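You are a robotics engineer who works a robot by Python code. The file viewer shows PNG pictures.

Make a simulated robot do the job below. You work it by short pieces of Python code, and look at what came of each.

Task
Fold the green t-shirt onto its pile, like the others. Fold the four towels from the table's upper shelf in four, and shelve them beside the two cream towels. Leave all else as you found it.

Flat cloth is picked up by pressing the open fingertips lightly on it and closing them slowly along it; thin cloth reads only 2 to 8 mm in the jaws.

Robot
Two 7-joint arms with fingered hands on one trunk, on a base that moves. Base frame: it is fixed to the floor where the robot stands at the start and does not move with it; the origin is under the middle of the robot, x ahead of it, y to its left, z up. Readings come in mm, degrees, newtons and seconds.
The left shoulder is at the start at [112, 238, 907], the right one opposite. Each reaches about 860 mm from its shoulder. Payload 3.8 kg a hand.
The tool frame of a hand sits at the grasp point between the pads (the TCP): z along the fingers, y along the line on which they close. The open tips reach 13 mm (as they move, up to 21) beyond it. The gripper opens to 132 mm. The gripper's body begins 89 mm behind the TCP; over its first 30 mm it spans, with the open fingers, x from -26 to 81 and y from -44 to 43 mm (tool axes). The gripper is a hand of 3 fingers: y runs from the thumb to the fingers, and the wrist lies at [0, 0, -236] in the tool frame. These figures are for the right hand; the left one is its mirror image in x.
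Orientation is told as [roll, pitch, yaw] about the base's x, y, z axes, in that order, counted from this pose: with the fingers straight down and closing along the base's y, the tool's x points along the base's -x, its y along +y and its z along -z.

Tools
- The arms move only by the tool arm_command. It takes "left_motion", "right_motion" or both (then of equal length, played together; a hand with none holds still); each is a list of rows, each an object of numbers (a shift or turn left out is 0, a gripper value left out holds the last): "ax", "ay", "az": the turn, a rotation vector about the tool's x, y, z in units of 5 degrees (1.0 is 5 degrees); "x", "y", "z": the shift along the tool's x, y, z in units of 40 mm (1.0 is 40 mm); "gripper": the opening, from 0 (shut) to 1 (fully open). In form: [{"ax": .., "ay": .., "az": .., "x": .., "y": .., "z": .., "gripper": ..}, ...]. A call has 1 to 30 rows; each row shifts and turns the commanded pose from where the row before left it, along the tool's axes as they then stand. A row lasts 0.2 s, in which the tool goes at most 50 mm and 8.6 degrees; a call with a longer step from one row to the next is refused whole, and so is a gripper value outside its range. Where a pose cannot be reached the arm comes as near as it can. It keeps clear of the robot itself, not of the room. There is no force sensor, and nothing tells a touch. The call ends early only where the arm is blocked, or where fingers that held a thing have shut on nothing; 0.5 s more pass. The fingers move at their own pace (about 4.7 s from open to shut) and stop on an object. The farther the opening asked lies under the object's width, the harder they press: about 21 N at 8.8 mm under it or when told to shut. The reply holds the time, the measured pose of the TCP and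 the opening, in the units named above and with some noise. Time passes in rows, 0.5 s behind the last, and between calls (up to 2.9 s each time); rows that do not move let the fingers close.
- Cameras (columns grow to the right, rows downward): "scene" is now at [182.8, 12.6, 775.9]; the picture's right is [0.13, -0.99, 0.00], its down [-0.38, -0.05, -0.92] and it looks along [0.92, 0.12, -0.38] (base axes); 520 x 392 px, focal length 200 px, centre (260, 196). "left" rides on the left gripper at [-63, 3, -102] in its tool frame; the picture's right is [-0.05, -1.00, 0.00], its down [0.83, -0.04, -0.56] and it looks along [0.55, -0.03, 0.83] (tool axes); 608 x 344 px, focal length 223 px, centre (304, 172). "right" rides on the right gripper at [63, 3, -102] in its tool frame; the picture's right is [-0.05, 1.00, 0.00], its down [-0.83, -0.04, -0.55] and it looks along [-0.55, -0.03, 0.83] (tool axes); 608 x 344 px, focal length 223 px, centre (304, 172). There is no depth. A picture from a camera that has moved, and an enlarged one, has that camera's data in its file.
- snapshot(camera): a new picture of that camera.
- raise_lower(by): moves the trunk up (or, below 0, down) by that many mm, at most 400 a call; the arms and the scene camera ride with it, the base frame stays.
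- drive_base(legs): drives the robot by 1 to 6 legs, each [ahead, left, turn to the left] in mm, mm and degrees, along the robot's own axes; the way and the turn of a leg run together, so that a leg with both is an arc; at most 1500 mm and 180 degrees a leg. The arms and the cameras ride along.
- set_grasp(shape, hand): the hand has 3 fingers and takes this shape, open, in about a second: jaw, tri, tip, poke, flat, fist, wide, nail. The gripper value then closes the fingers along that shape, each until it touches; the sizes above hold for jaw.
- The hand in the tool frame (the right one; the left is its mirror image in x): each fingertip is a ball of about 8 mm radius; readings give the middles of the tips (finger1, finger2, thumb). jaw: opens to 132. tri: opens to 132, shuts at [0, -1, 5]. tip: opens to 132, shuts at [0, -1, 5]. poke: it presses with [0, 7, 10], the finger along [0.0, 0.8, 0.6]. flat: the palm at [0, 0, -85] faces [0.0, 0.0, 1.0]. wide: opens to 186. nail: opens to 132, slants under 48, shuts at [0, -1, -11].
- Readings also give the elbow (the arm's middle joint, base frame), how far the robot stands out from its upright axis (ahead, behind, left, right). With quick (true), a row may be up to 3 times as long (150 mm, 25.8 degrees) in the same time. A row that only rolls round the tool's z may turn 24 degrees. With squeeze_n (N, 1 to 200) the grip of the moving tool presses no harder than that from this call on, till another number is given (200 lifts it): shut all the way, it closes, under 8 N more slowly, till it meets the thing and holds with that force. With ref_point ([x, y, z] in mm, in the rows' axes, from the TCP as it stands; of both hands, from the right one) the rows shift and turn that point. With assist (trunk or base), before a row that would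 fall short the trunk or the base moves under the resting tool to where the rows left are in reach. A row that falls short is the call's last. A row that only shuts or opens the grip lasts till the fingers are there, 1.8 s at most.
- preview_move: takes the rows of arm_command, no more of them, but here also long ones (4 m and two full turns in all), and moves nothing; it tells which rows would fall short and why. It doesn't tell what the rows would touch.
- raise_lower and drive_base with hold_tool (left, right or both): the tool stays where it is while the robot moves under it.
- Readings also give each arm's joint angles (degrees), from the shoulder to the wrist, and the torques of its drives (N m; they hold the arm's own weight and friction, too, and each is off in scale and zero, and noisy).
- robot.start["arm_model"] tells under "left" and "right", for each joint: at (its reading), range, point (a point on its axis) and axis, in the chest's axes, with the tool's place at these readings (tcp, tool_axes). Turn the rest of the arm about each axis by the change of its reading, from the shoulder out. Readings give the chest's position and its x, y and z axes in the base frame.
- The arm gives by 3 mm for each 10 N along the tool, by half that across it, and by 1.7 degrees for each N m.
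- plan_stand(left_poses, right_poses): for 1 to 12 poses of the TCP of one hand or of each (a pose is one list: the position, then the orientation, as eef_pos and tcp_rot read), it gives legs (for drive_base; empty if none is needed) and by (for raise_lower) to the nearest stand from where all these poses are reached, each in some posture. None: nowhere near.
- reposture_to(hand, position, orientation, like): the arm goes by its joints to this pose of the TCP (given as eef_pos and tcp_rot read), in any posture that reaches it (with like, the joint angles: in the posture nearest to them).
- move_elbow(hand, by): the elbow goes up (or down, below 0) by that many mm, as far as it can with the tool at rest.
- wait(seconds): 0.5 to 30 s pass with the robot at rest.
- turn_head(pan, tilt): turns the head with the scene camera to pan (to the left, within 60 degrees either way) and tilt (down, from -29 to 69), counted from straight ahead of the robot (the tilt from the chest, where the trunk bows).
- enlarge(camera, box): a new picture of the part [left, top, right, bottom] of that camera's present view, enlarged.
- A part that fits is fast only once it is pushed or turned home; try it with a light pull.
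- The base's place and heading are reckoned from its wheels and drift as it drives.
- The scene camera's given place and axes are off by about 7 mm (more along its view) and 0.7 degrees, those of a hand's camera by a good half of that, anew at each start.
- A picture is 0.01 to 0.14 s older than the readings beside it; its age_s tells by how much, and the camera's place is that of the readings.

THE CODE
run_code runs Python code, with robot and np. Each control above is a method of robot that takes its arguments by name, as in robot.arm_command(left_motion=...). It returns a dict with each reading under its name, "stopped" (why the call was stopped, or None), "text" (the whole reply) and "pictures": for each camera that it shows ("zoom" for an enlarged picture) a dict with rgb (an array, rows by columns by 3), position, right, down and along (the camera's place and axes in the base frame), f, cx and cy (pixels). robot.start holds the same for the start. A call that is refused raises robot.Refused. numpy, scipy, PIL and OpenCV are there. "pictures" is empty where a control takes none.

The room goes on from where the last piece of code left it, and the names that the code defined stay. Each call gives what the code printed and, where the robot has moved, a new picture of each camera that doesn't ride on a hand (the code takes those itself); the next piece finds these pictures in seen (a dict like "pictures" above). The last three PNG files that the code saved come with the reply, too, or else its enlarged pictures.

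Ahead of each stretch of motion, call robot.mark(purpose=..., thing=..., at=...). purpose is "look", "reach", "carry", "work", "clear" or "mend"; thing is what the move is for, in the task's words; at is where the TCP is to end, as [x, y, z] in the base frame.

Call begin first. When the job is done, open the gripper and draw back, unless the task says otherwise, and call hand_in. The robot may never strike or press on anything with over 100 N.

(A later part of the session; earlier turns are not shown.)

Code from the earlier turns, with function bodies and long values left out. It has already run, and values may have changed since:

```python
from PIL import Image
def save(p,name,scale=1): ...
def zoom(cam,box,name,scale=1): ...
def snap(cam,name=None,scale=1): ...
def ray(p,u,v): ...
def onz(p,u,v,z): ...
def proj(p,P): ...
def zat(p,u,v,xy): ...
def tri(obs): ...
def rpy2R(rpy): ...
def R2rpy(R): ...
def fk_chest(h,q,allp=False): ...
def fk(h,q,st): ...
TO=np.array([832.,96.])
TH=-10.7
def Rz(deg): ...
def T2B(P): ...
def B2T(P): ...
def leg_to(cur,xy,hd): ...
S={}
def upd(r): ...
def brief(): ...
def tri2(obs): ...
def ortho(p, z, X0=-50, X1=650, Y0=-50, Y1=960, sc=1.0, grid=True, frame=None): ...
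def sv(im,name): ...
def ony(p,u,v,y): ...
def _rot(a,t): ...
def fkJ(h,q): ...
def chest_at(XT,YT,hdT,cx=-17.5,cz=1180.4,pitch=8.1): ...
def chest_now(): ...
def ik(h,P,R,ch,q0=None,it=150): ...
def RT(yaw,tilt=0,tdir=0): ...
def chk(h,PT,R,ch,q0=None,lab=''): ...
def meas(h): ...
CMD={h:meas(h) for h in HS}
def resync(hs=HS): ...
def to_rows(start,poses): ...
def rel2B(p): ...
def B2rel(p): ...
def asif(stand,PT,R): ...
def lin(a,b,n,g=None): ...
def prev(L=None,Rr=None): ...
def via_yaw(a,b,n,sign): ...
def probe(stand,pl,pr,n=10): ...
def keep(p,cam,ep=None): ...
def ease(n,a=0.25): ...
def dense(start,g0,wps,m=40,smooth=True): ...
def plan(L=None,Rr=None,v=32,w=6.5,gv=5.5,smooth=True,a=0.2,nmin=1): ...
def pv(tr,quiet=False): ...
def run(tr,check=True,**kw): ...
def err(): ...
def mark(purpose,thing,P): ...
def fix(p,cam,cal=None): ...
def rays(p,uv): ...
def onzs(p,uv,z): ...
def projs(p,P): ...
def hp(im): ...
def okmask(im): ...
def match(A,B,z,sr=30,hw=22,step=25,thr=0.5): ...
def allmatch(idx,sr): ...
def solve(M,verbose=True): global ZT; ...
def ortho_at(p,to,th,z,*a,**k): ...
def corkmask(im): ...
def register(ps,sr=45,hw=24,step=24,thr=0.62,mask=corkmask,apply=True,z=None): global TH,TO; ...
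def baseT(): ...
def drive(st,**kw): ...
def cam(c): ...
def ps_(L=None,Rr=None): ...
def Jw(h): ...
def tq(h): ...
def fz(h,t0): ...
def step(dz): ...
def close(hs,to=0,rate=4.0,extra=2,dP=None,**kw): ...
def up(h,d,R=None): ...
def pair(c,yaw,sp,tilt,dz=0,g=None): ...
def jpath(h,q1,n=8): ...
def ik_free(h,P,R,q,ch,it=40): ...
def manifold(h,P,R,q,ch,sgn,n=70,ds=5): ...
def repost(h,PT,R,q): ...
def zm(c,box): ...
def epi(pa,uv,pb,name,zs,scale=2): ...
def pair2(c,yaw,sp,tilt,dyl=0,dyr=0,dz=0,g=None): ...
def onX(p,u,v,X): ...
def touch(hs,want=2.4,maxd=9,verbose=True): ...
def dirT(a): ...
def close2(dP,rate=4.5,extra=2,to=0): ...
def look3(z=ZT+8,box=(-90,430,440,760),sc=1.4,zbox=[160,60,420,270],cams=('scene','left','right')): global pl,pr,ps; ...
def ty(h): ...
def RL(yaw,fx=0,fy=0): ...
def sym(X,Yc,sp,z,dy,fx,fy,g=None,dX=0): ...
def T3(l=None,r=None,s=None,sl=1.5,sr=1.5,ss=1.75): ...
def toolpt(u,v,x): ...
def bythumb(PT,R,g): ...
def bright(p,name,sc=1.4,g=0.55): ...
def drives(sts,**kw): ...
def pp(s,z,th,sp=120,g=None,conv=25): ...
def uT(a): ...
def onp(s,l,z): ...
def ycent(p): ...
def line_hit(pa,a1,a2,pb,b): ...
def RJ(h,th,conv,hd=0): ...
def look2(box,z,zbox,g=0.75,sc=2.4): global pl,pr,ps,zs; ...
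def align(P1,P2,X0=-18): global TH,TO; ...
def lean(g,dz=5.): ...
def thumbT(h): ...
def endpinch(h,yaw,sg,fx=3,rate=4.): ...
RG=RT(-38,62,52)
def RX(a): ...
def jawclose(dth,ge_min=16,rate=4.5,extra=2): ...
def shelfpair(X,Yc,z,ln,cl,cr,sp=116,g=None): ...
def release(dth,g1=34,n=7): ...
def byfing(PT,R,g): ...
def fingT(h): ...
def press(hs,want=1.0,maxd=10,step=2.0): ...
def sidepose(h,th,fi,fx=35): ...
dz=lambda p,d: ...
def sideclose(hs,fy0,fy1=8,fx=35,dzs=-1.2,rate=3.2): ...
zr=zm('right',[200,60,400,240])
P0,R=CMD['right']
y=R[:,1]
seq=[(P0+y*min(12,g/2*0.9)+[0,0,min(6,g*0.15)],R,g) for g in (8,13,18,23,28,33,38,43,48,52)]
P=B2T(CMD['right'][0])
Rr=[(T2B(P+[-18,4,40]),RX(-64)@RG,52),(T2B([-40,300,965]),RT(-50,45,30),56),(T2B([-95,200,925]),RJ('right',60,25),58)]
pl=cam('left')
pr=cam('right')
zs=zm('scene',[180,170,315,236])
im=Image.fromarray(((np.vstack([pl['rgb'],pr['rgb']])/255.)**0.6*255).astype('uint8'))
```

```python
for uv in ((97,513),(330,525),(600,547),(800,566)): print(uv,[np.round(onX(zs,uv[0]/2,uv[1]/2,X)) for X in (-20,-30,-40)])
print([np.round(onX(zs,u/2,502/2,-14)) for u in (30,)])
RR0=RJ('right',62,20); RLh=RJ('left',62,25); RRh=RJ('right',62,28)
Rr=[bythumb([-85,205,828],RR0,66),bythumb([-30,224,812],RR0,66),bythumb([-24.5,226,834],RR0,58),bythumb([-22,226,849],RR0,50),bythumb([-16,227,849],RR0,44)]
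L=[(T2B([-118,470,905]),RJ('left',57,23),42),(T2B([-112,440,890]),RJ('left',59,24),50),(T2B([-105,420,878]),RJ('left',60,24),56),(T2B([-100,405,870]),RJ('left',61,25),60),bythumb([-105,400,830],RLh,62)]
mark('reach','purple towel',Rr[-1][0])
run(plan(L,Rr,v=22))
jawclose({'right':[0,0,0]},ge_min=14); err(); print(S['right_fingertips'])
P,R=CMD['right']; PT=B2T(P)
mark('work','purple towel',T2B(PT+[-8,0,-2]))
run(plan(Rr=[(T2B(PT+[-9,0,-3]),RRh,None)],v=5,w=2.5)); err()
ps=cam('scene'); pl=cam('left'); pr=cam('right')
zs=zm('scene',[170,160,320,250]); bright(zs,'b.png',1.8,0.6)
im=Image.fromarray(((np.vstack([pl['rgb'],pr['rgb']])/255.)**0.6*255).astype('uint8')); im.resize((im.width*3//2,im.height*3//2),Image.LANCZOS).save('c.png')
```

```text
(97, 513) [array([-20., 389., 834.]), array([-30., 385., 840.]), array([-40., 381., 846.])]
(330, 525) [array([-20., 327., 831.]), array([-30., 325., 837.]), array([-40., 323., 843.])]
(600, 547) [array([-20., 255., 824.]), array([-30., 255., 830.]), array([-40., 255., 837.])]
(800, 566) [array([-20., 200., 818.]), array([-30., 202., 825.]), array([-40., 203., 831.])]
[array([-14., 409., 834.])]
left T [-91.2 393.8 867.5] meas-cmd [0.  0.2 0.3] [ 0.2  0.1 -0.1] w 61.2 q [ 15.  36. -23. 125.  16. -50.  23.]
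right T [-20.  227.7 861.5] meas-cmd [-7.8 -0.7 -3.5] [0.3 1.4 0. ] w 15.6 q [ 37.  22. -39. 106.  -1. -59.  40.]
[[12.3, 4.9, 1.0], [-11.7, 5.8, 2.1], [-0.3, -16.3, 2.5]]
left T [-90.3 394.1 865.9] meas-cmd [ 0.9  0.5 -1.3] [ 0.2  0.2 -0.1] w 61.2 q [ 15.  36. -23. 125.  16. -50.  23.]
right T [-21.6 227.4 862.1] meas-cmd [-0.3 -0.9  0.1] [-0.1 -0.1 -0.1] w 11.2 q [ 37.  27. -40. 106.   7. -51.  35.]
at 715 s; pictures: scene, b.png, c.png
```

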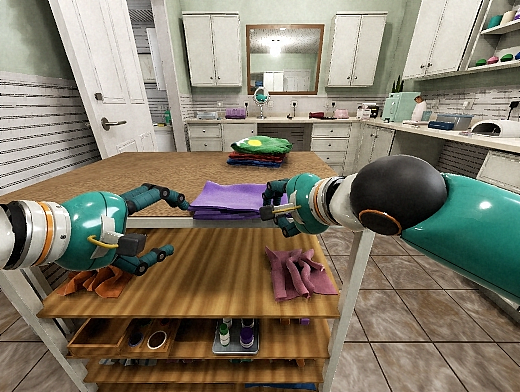

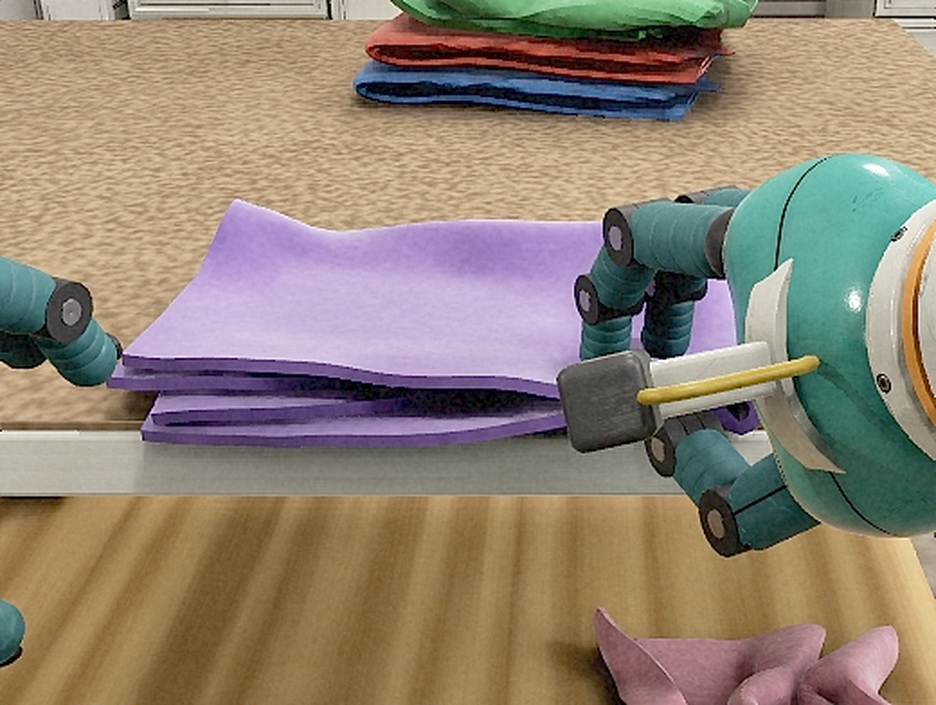

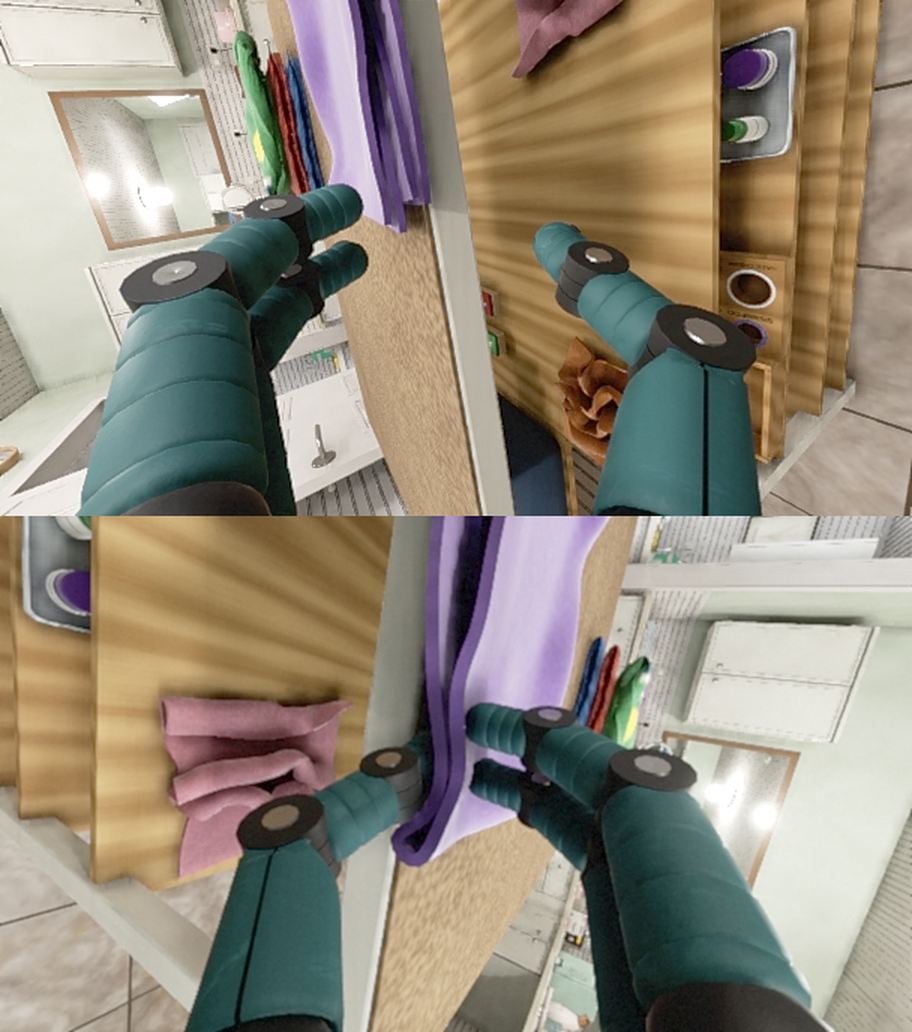

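```python
PT=B2T(CMD['right'][0])
run(plan(Rr=[(T2B(PT+[-14,0,-1]),RJ('right',62,33),None)],v=6,w=2.5)); err()
ps=cam('scene'); pl=cam('left'); pr=cam('right')
zs=zm('scene',[170,160,320,250]); bright(zs,'b.png',1.8,0.6)
zl=zm('left',[200,0,360,180]); bright(zl,'a.png',1.6,0.6)
for uv in ((145,440),):print([np.round(onX(zs,uv[0]/1.8,uv[1]/1.8,X)) for X in (-20,-30,-40)])
```

```text
left T [-90.1 394.  866.1] meas-cmd [ 1.1  0.5 -1.1] [ 0.1  0.2 -0.1] w 61.2 q [ 15.  36. -23. 125.  16. -50.  23.]
right T [-35.6 228.3 860.9] meas-cmd [-0.4 -0.1 -0.1] [-0.   0.1 -0.1] w 7.8 q [ 37.  31. -42. 108.  13. -47.  32.]
[array([-20., 388., 834.]), array([-30., 384., 840.]), array([-40., 380., 846.])]
at 716 s; pictures: scene, b.png, a.png
```

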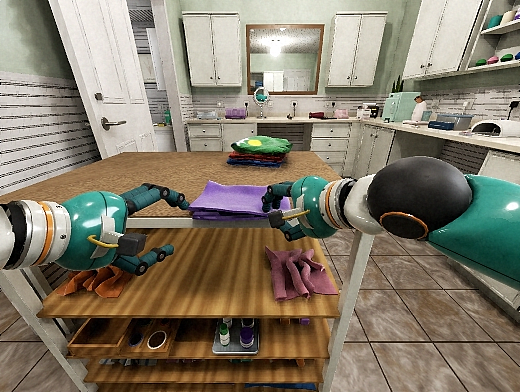

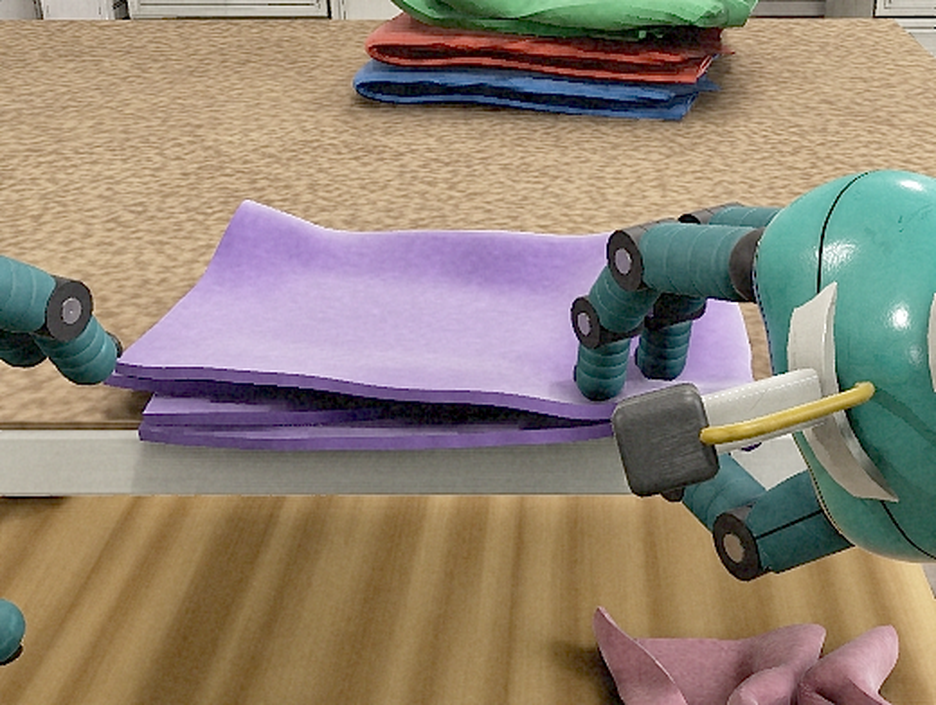

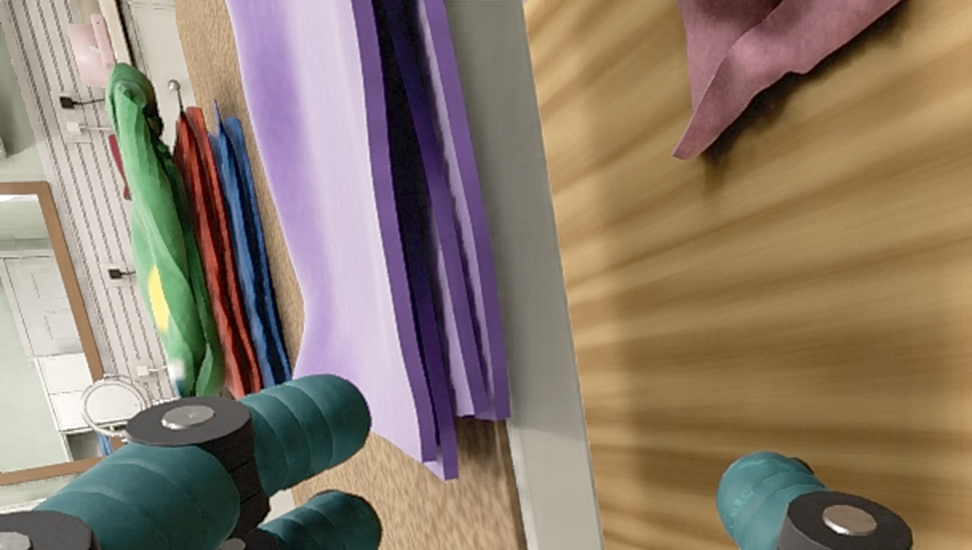

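```python
PT=B2T(CMD['right'][0])
run(plan([bythumb([-75,372,818],RLh,64)],[(T2B(PT+[-11,-13,0]),RJ('right',62,30),None)],v=14,w=2.5,nmin=5)); err()
ps=cam('scene'); pl=cam('left'); pr=cam('right')
zs=zm('scene',[170,160,320,250]); bright(zs,'b.png',1.8,0.6)
zl=zm('left',[200,0,400,220]); bright(zl,'a.png',1.6,0.6)
```

```text
left T [-61.  365.9 856.2] meas-cmd [-0.3  0.6  0.1] [ 0.1  0.2 -0.1] w 62.6 q [ 20.  31. -25. 118.  13. -50.  22.]
right T [-46.7 215.2 860.8] meas-cmd [-0.4 -0.2 -0.2] [0.  0.  0.1] w 8.2 q [ 34.  31. -40. 111.   9. -50.  34.]
at 718 s; pictures: scene, b.png, a.png
```

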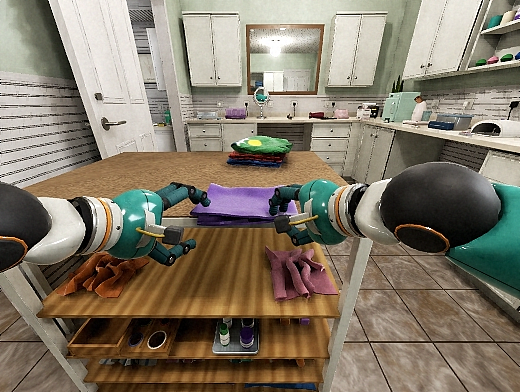

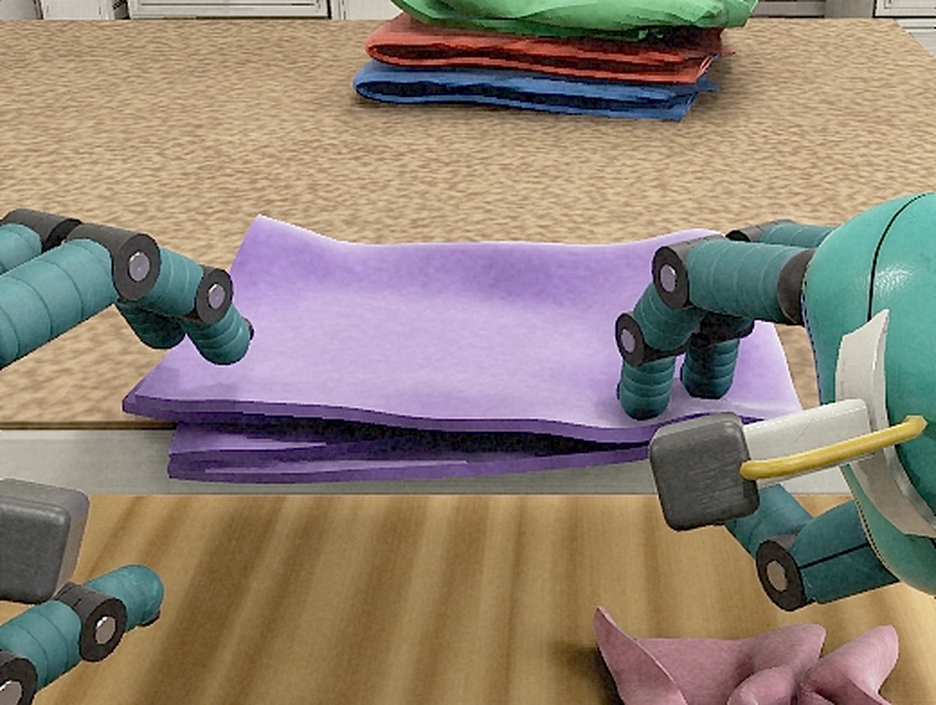

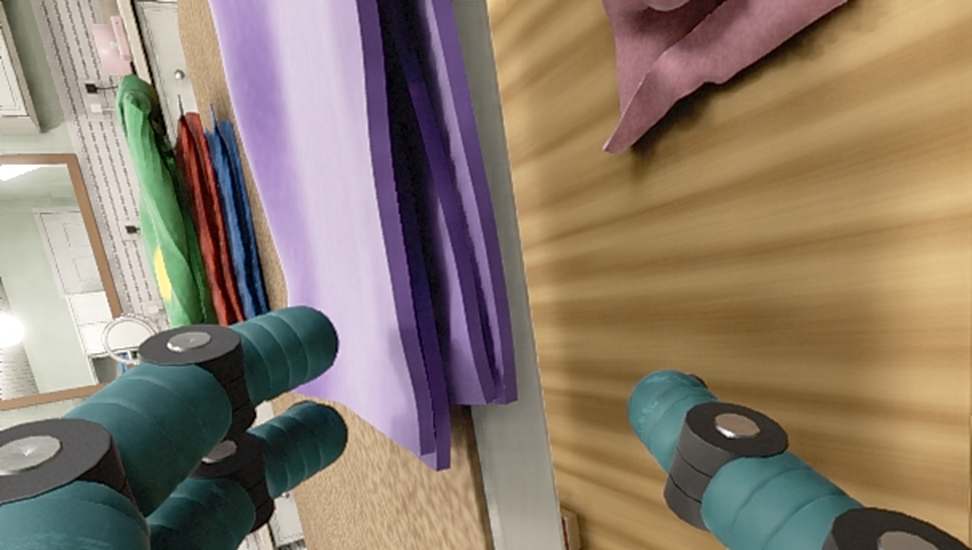

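```python
print(tri2([(zs,168/1.8,476/1.8),(zl,516/1.6,402/1.6)]))
run(plan(L=[bythumb([-33,343,807],RLh,70),bythumb([-27,338,830],RLh,58)],v=18)); err()
jawclose({'left':[-1,0,8]},ge_min=14); err(); print(S['left_fingertips'])
zl=zm('left',[220,60,400,260]); bright(zl,'a.png',1.5,0.6)
if S['left_grip_width']>9:
    PL=B2T(CMD['left'][0]); PR=B2T(CMD['right'][0]); print(PL,PR, np.linalg.norm(PL-PR))
    d=np.linalg.norm((PL-PR)[:2]); yc=278
    L=[(T2B(PL+[-2,0,50]),RJ('left',60,24),None),(T2B([-42,yc+d/2-1,1005]),RJ('left',56,22),None)]
    Rr=[(T2B(PR+[3,0,46]),RJ('right',60,27),None),(T2B([-46,yc-d/2+1,1005]),RJ('right',56,24),None)]
    mark('carry','purple towel',Rr[-1][0])
    run(plan(L,Rr,v=22)); err()
    zs=zm('scene',[150,80,350,230]); bright(zs,'b.png',1.8,0.6)
    pl=cam('left'); pr=cam('right')
    im=Image.fromarray(((np.vstack([pl['rgb'],pr['rgb']])/255.)**0.6*255).astype('uint8')); im.resize((im.width*3//2,im.height*3//2),Image.LANCZOS).save('c.png')
```

```text
(array([-66.33, 365.77, 852.15]), [array([-2.3, -3.5]), array([ 5.1, -4.4])])
left T [-14.3 332.5 865.1] meas-cmd [-0.3  0.6 -0.3] [ 0.1  0.2 -0.1] w 54.7 q [ 29.  26. -27. 109.  13. -51.  22.]
right T [-46.7 215.2 860.8] meas-cmd [-0.4 -0.2 -0.2] [0.  0.  0.1] w 8.2 q [ 34.  31. -40. 111.   9. -50.  34.]
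left T [-24.3 335.8 855.3] meas-cmd [ 0.1 -0.5  1.3] [-0.2 -0.2 -0.1] w 13.9 q [ 26.  26. -27. 110.  12. -50.  22.]
right T [-46.7 215.2 860.6] meas-cmd [-0.4 -0.2 -0.4] [0.1 0.  0.1] w 8.2 q [ 34.  31. -40. 111.   9. -50.  34.]
[[-11.9, 15.3, 5.3], [11.8, 13.9, 5.4], [-0.2, -8.6, 1.5]]
[-24.39 336.32 854.01] [-46.26 215.36 861.01] 123.11681360972825
left T [ -43.4  338.5 1004.9] meas-cmd [-1.4  0.1 -0.1] [-0.1 -0.  -0.2] w 13.3 q [ 43.  28. -20. 125.  22. -86.  27.]
right T [ -46.4  217.1 1004.8] meas-cmd [-0.4 -0.5 -0.2] [ 0.3 -0.   0.1] w 8.2 q [ 51.  29. -33. 122.  21. -84.  38.]
at 726 s; pictures: scene, a.png, b.png, c.png
```

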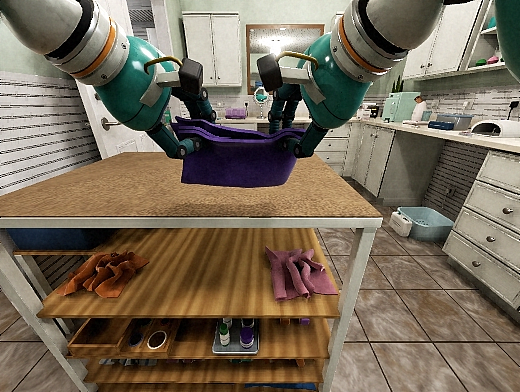

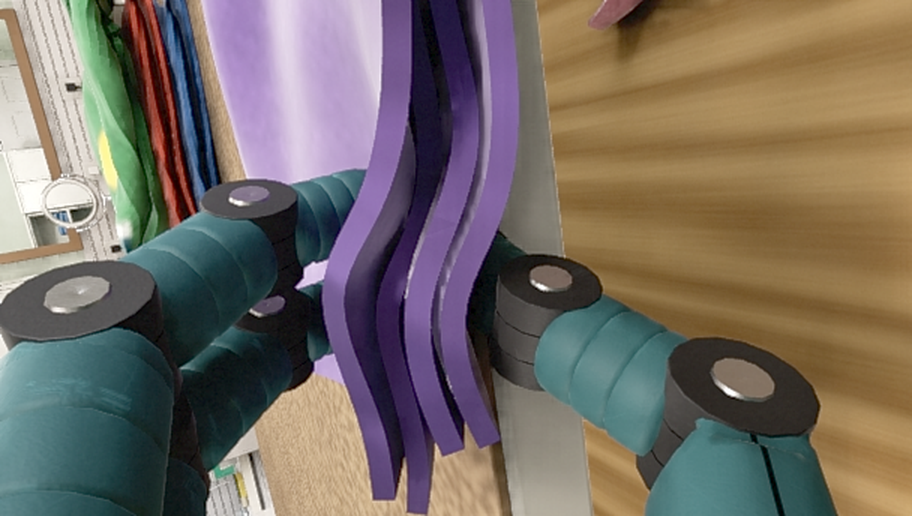

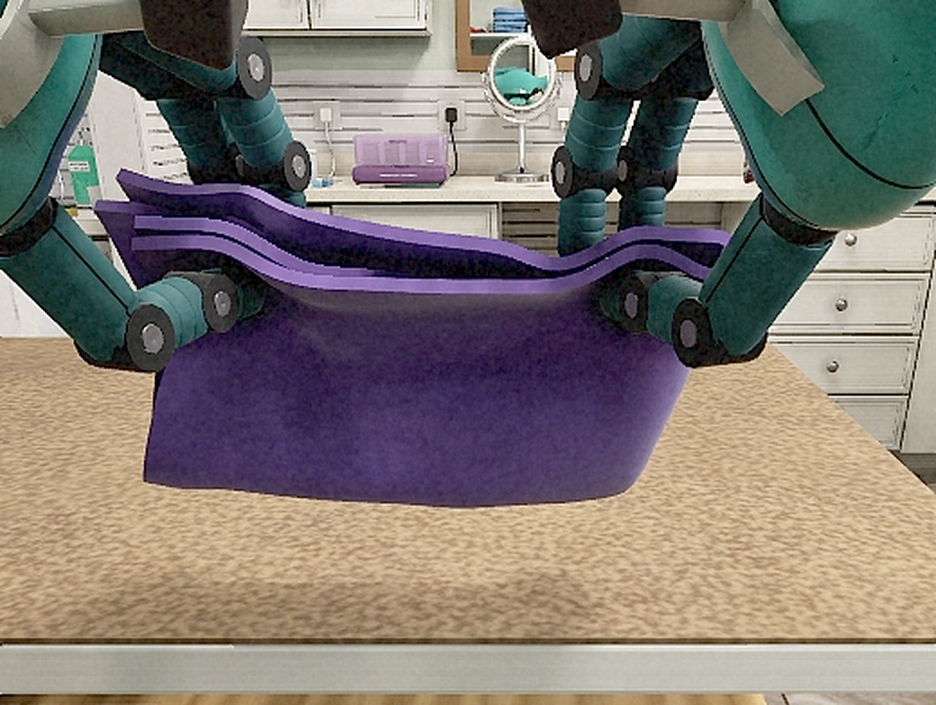

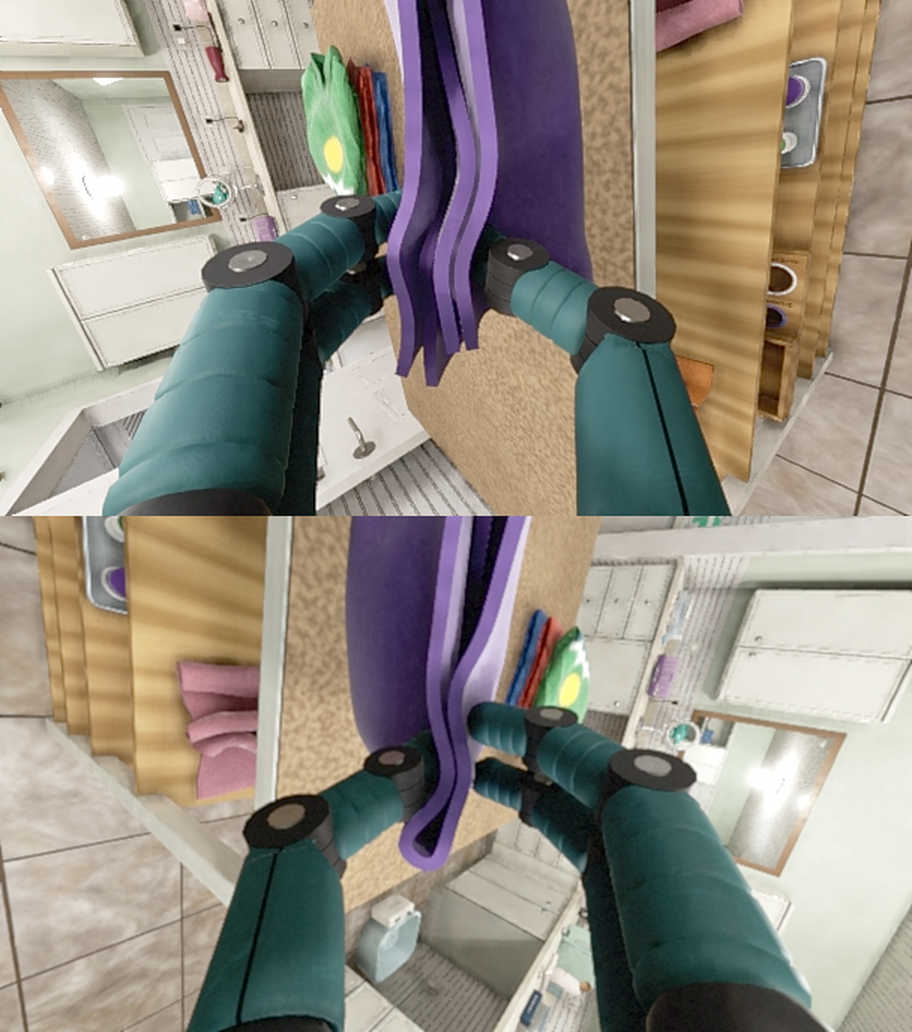

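```python
mark('carry','purple towel',T2B([-1340,590,1005]))
drives([(-720,400,80),(-810,560,180)])
err()
ps=cam('scene'); save(ps,'b.png',1.8)
pl=cam('left'); pr=cam('right')
im=Image.fromarray(((np.vstack([pl['rgb'],pr['rgb']])/255.)**0.7*255).astype('uint8')); im.resize((im.width*2,im.height*2),Image.LANCZOS).save('c.png')
```

```text
base [-808.57  558.42  179.12] None
left T [-1347.1   478.1  1004.8] meas-cmd [0. 0. 0.] [0. 0. 0.] w 12.2 q [ 43.  28. -20. 125.  22. -86.  27.]
right T [-1342.4   599.5  1005.4] meas-cmd [0. 0. 0.] [0. 0. 0.] w 8.2 q [ 51.  29. -32. 122.  21. -84.  38.]
at 734 s; pictures: scene, b.png, c.png
```

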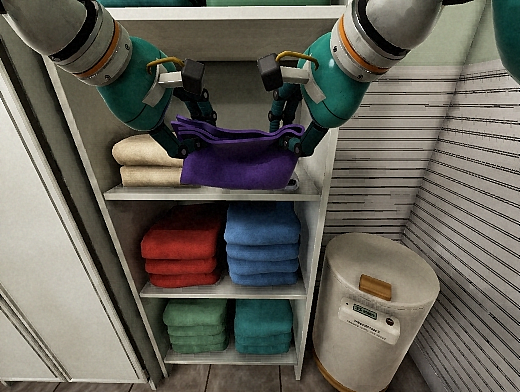

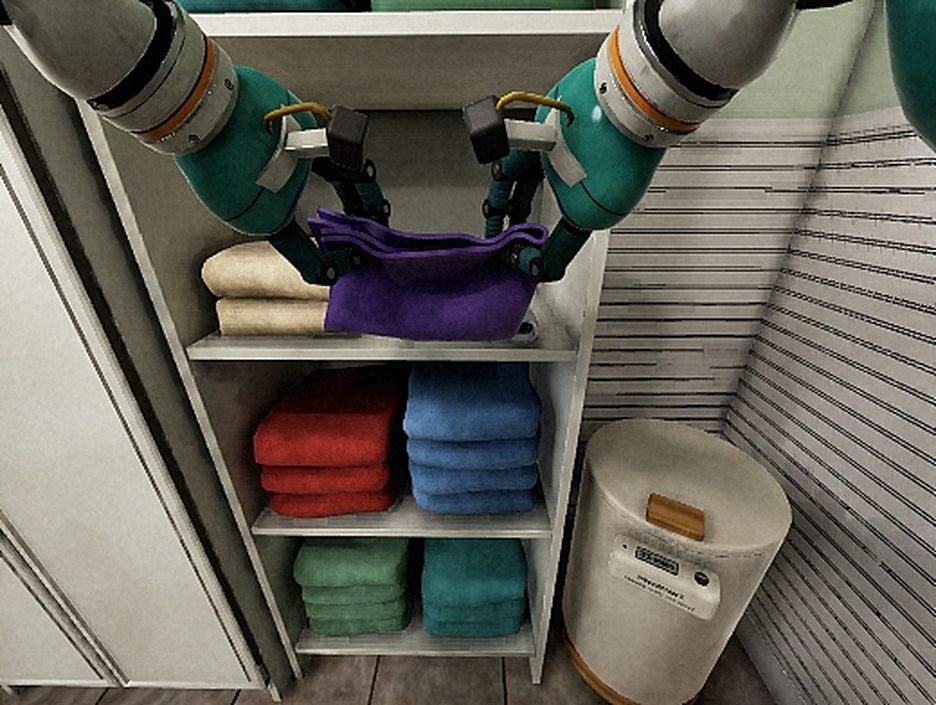

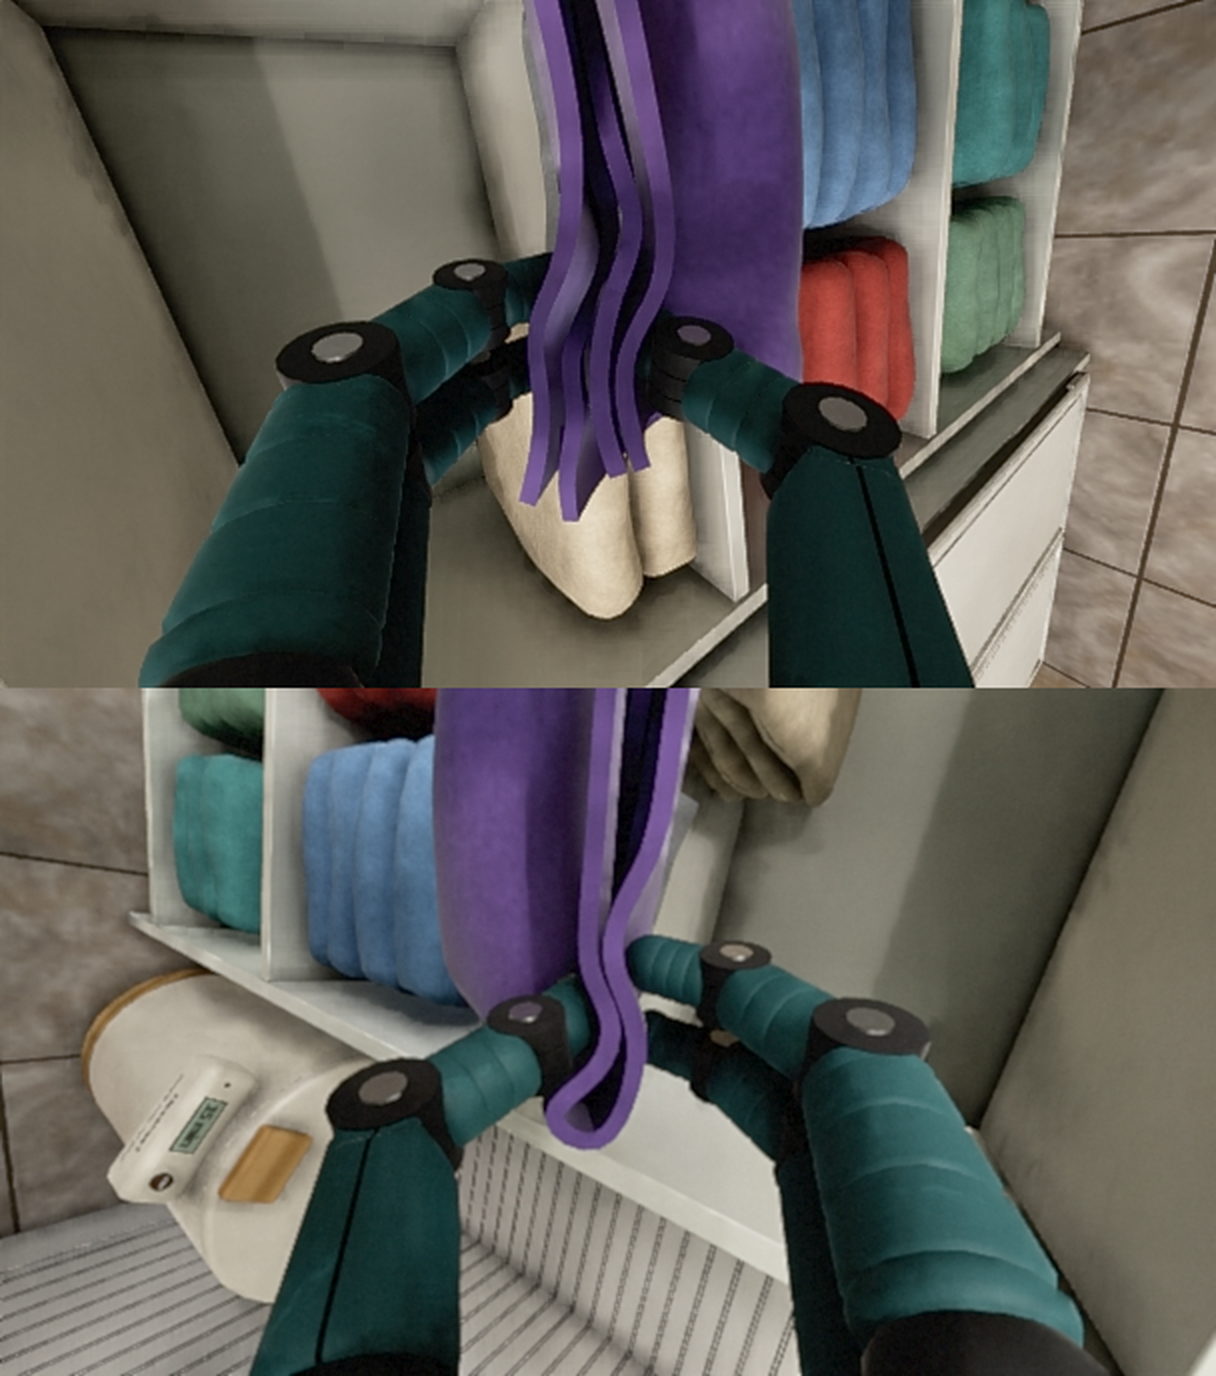

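```python
A=B2T(onz(ps,188/1.8,347/1.8,848)); B=B2T(onz(ps,573/1.8,350/1.8,848)); print(A,B,np.linalg.norm(A-B))
print(tri2([(ps,188/1.8,347/1.8),(pl,735/2,600/2)]))
print('b2',tri2([(ps,251/1.8,529/1.8),(pl,930/2,437/2)]),tri2([(ps,551/1.8,531/1.8),(pr,270/2,(980-688)/2)]))
print('hang',tri2([(ps,327/1.8,330/1.8),(pl,803/2,375/2)]))
```

```text
[-1473.91   182.12   848.  ] [-1460.55   710.75   848.  ] 528.7946810212069
(array([-1473.65,   181.02,   849.29]), [array([-0.7, -0.4]), array([ 0.3, -1. ])])
b2 (array([-1484.39,   172.19,   478.81]), [array([0.2, 0. ]), array([0. , 0.3])]) (array([-1439.55,   702.59,   521.97]), [array([-2.,  0.]), array([-0.2,  2.8])])
hang (array([-1351.54,   429.57,   919.33]), [array([2.3, 0.3]), array([0.6, 4.9])])
at 734 s; pictures: none, as the robot has not moved
```

```python
def anchor(A,B,A0,B0):
    """move the T frame so that the points now read as A,B get the coordinates A0,B0"""
    global TO,TH
    A,B,A0,B0=[np.array(x[:2],float) for x in (A,B,A0,B0)]
    mB=T2B((A+B)/2); d=B-A; d0=B0-A0
    da=np.degrees(np.arctan2(d[1],d[0])-np.arctan2(d0[1],d0[0]))
    TH=TH+da; TO=mB-Rz(TH)[:2,:2]@((A0+B0)/2); print('turned',round(da,2),'base',baseT())
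FR_TABLE=(TO.copy(),TH)
anchor(A,B,(-1452,157),(-1464,686))
drive((-985,563,180.3)); err()
ps=cam('scene'); save(ps,'b.png',1.8)
pl=cam('left'); pr=cam('right')
im=Image.fromarray(((np.vstack([pl['rgb'],pr['rgb']])/255.)**0.7*255).astype('uint8')); im.resize((im.width*2,im.height*2),Image.LANCZOS).save('c.png')
```

```text
turned -2.75 base [-805.46  564.93  181.87]
base [-982.13  569.6   180.37] None head pan, tilt: [0.1, 24.9]
left T [-1521.7   470.7  1004.1] meas-cmd [0. 0. 0.] [0. 0. 0.] w 12.2 q [ 43.  28. -20. 125.  22. -86.  27.]
right T [-1519.6   592.3  1004.7] meas-cmd [0. 0. 0.] [0. 0. 0.] w 8.2 q [ 51.  29. -33. 122.  21. -84.  38.]
at 737 s; pictures: scene, b.png, c.png
```

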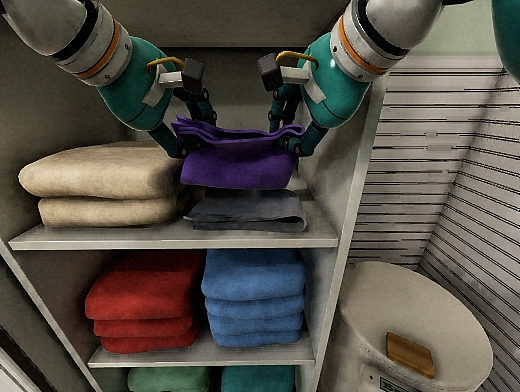

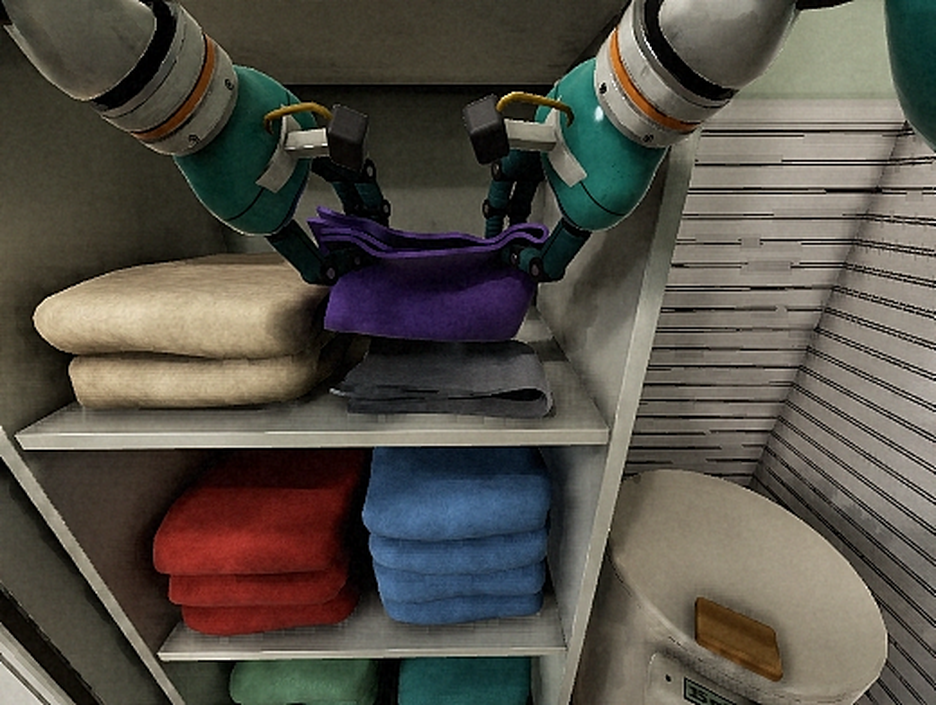

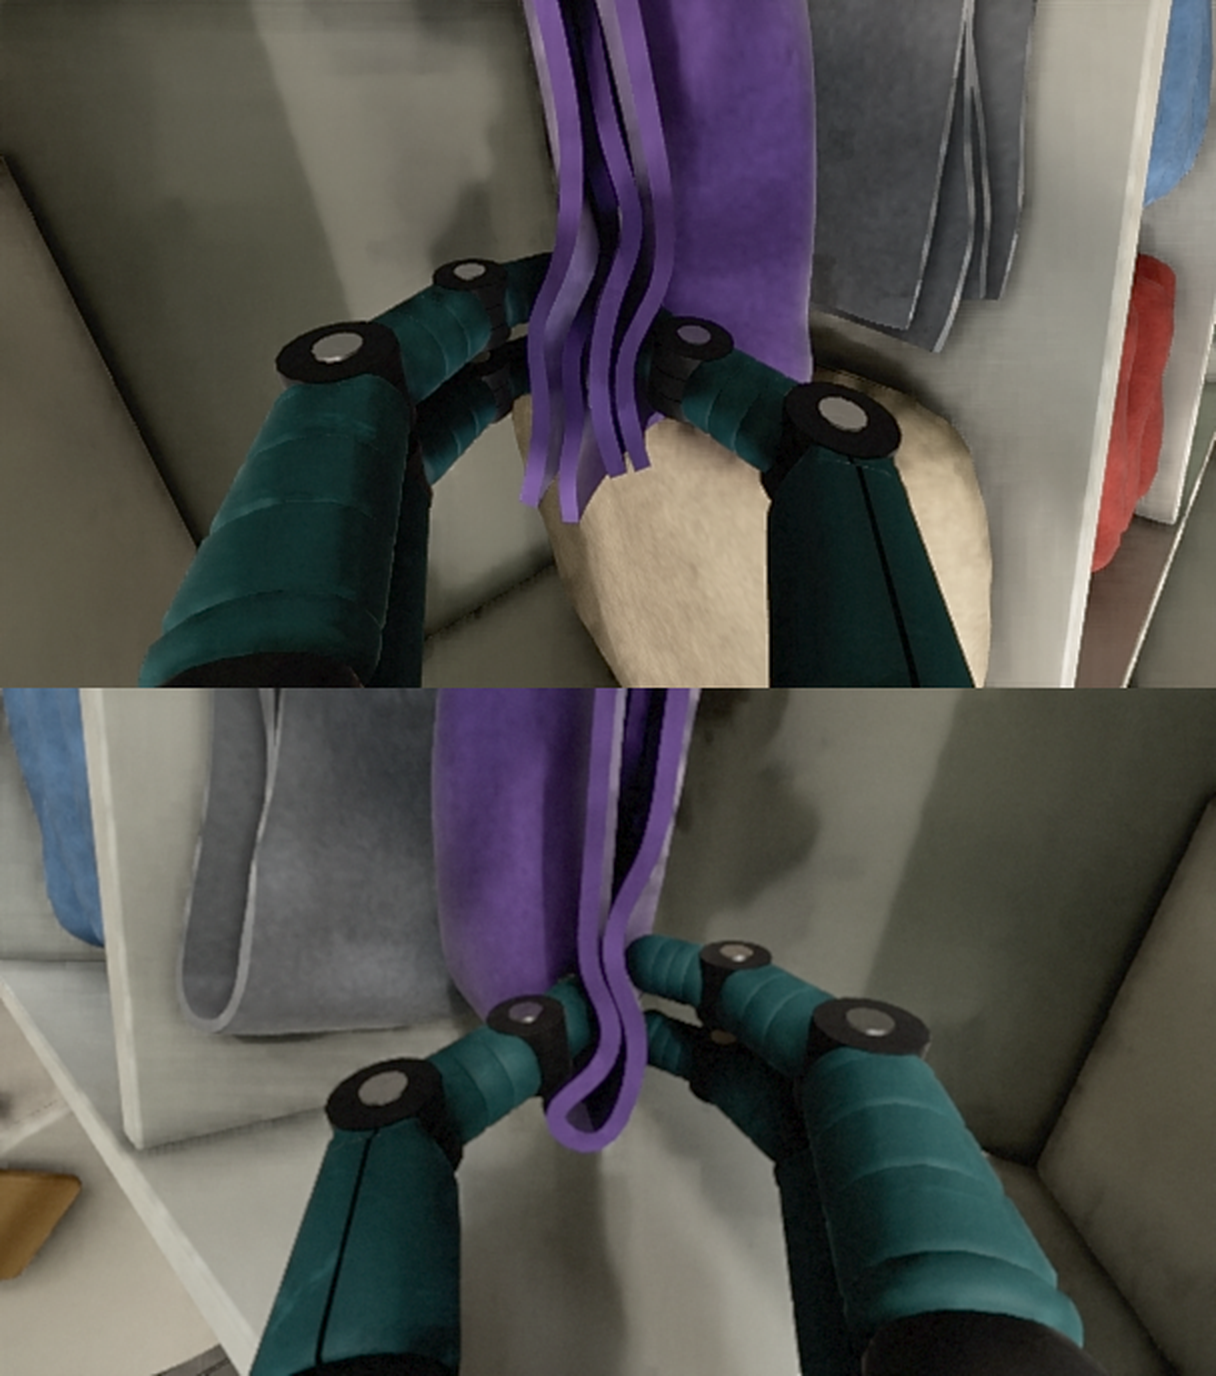

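```python
print('ends',np.round(B2T(onz(ps,16/1.8,434/1.8,848))),np.round(B2T(onz(ps,607/1.8,429/1.8,848))))
print('grey L1 left',tri2([(ps,347/1.8,413/1.8),(pl,1000/2,298/2)]),'L3',tri2([(ps,330/1.8,391/1.8),(pl,936/2,351/2)]))
print('grey right',[np.round(B2T(onz(pr,u/2,(v-688)/2,z))) for u,v,z in ((215,1032,860),(440,1022,860),(185,980,850))],'wall',np.round(B2T(onz(pr,140/2,(1147-688)/2,848))))
print('grey far right',np.round(B2T(onz(ps,520/1.8,341/1.8,874))))
print('purple right end',tri2([(ps,548/1.8,232/1.8),(pr,590/2,(1148-688)/2)]), 'low right',onX(ps,515/1.8,338/1.8,-1530),onX(ps,327/1.8,330/1.8,-1526),'left top',tri2([(ps,308/1.8,222/1.8),(pl,570/2,520/2)]))
```

```text
ends [-1449.   156.   848.] [-1463.   687.   848.]
grey L1 left (array([-1488.92,   441.18,   845.65]), [array([ 1.1, -0. ]), array([0.4, 2.2])]) L3 (array([-1502.93,   421.61,   862.23]), [array([0.9, 0.1]), array([0.3, 1.8])])
grey right [array([-1472.,   636.,   860.]), array([-1571.,   639.,   860.]), array([-1466.,   618.,   850.])] wall [-1453.   682.   848.]
grey far right [-1608.   623.   874.]
purple right end (array([-1494.12,   622.53,  1016.77]), [array([-0.3,  0.2]), array([0.4, 1.1])]) low right [-1530.     606.56   910.26] [-1526.     417.7    919.23] left top (array([-1530.45,   414.45,  1021.81]), [array([-0.7, -0.7]), array([ 1.1, -2.2])])
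at 737 s; pictures: none, as the robot has not moved
```

```python
def shelfpair2(X,Yl,Yr,z,ln,cl,cr,dXl=0,dzl=0): return (T2B([X+dXl,Yl,z+dzl]),RJ('left',ln,cl,180),None),(T2B([X,Yr,z]),RJ('right',ln,cr,180),None)
W=[shelfpair2(-1560,473,594,1008,58,22,16,-2,-4),shelfpair2(-1606,474,595,1000,60,22,11,-3,-8),shelfpair2(-1602,474,595,970,60,22,11,-4,-8),shelfpair2(-1562,475,595,934,56,22,14,-9,-4),shelfpair2(-1503,475,595,904,50,22,20,-13,-2)]
mark('carry','purple towel',W[-1][1][0])
run(plan([w[0] for w in W],[w[1] for w in W],v=20)); err()
ps=cam('scene'); zs=zm('scene',[130,130,370,280]); bright(zs,'b.png',1.8,0.6)
pl=cam('left'); pr=cam('right')
im=Image.fromarray(((np.vstack([pl['rgb'],pr['rgb']])/255.)**0.6*255).astype('uint8')); im.resize((im.width*3//2,im.height*3//2),Image.LANCZOS).save('c.png')
```

```text
left T [-1515.8   475.5   902.5] meas-cmd [0.2 0.5 0.5] [-0.1  0.2  0.1] w 12.2 q [ 34.  26. -25. 119.  18. -78.  24.]
right T [-1502.3   595.    904.2] meas-cmd [0.7 0.  0.2] [-0.1 -0.  -0.1] w 6.5 q [ 43.  26. -40. 118.  12. -81.  42.]
at 740 s; pictures: scene, b.png, c.png
```

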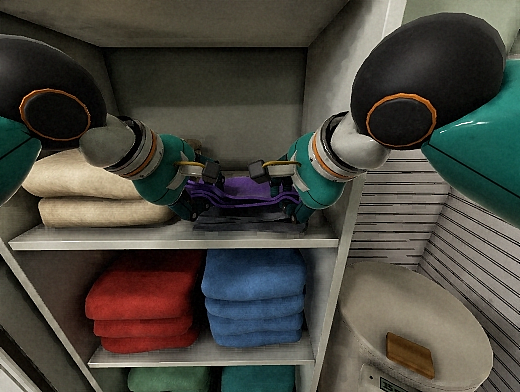

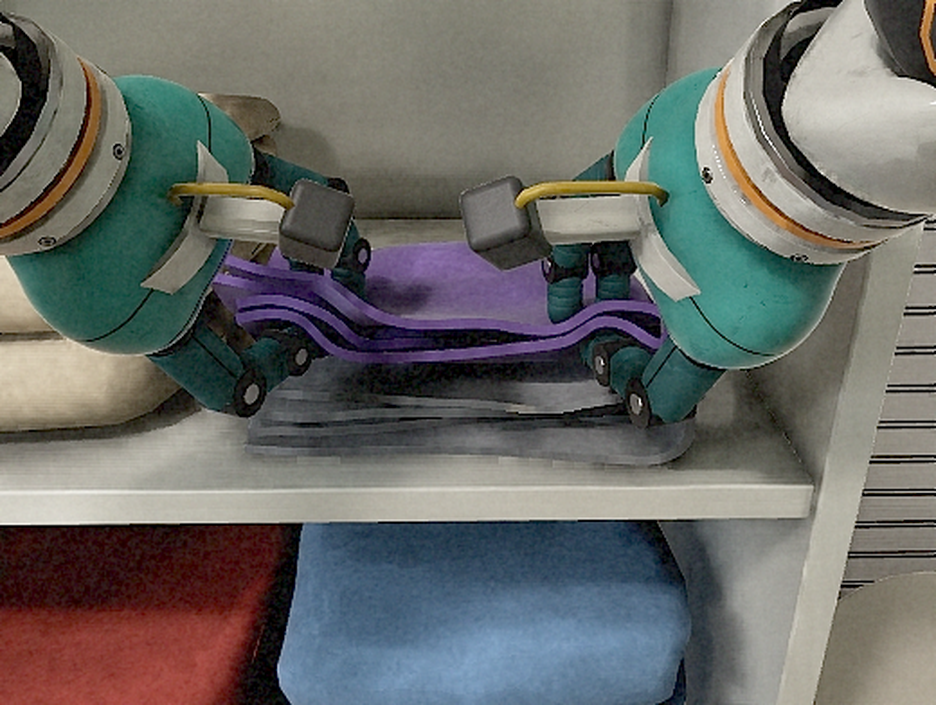

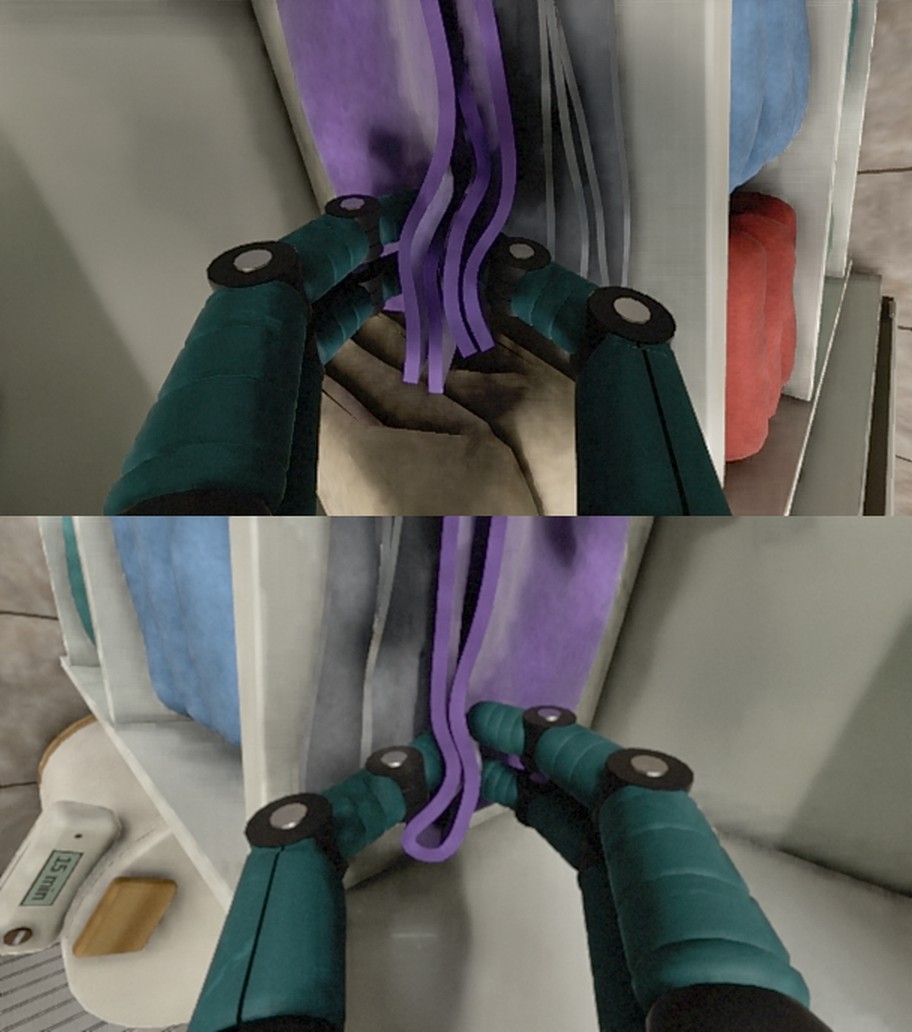

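```python
mark('clear','purple towel',T2B([-1410,620,925]))
release({'left':[3,0,-2],'right':[3,0,-2]})
pL=thumbT('left'); pR=thumbT('right'); print(pL,pR)
L=[bythumb(pL+[40,-6,1],CMD['left'][1],40),bythumb(pL+[108,-40,12],RJ('left',52,20,180),44)]
Rr=[bythumb(pR+[30,6,1],CMD['right'][1],40),bythumb(pR+[95,40,12],RJ('right',52,18,180),44)]
run(plan(L,Rr,v=18)); err()
ps=cam('scene'); zs=zm('scene',[150,150,350,270]); bright(zs,'b.png',1.8,0.55)
pl=cam('left'); pr=cam('right')
im=Image.fromarray(((np.vstack([pl['rgb'],pr['rgb']])/255.)**0.6*255).astype('uint8')); im.resize((im.width*3//2,im.height*3//2),Image.LANCZOS).save('c.png')
```

```text
[-1506.84   472.51   885.86] [-1495.48   596.65   890.04]
left T [-1413.2   437.6   925.7] meas-cmd [ 0.6 -0.3  0.9] [-0.3 -0.1  0.1] w 41.8 q [ 22.  30. -23. 142.  14. -86.  29.]
right T [-1415.1   632.2   929.5] meas-cmd [0.6 0.5 0.6] [ 0.2 -0.1  0.3] w 42.8 q [ 35.  31. -41. 139.   6. -93.  46.]
at 744 s; pictures: scene, b.png, c.png
```

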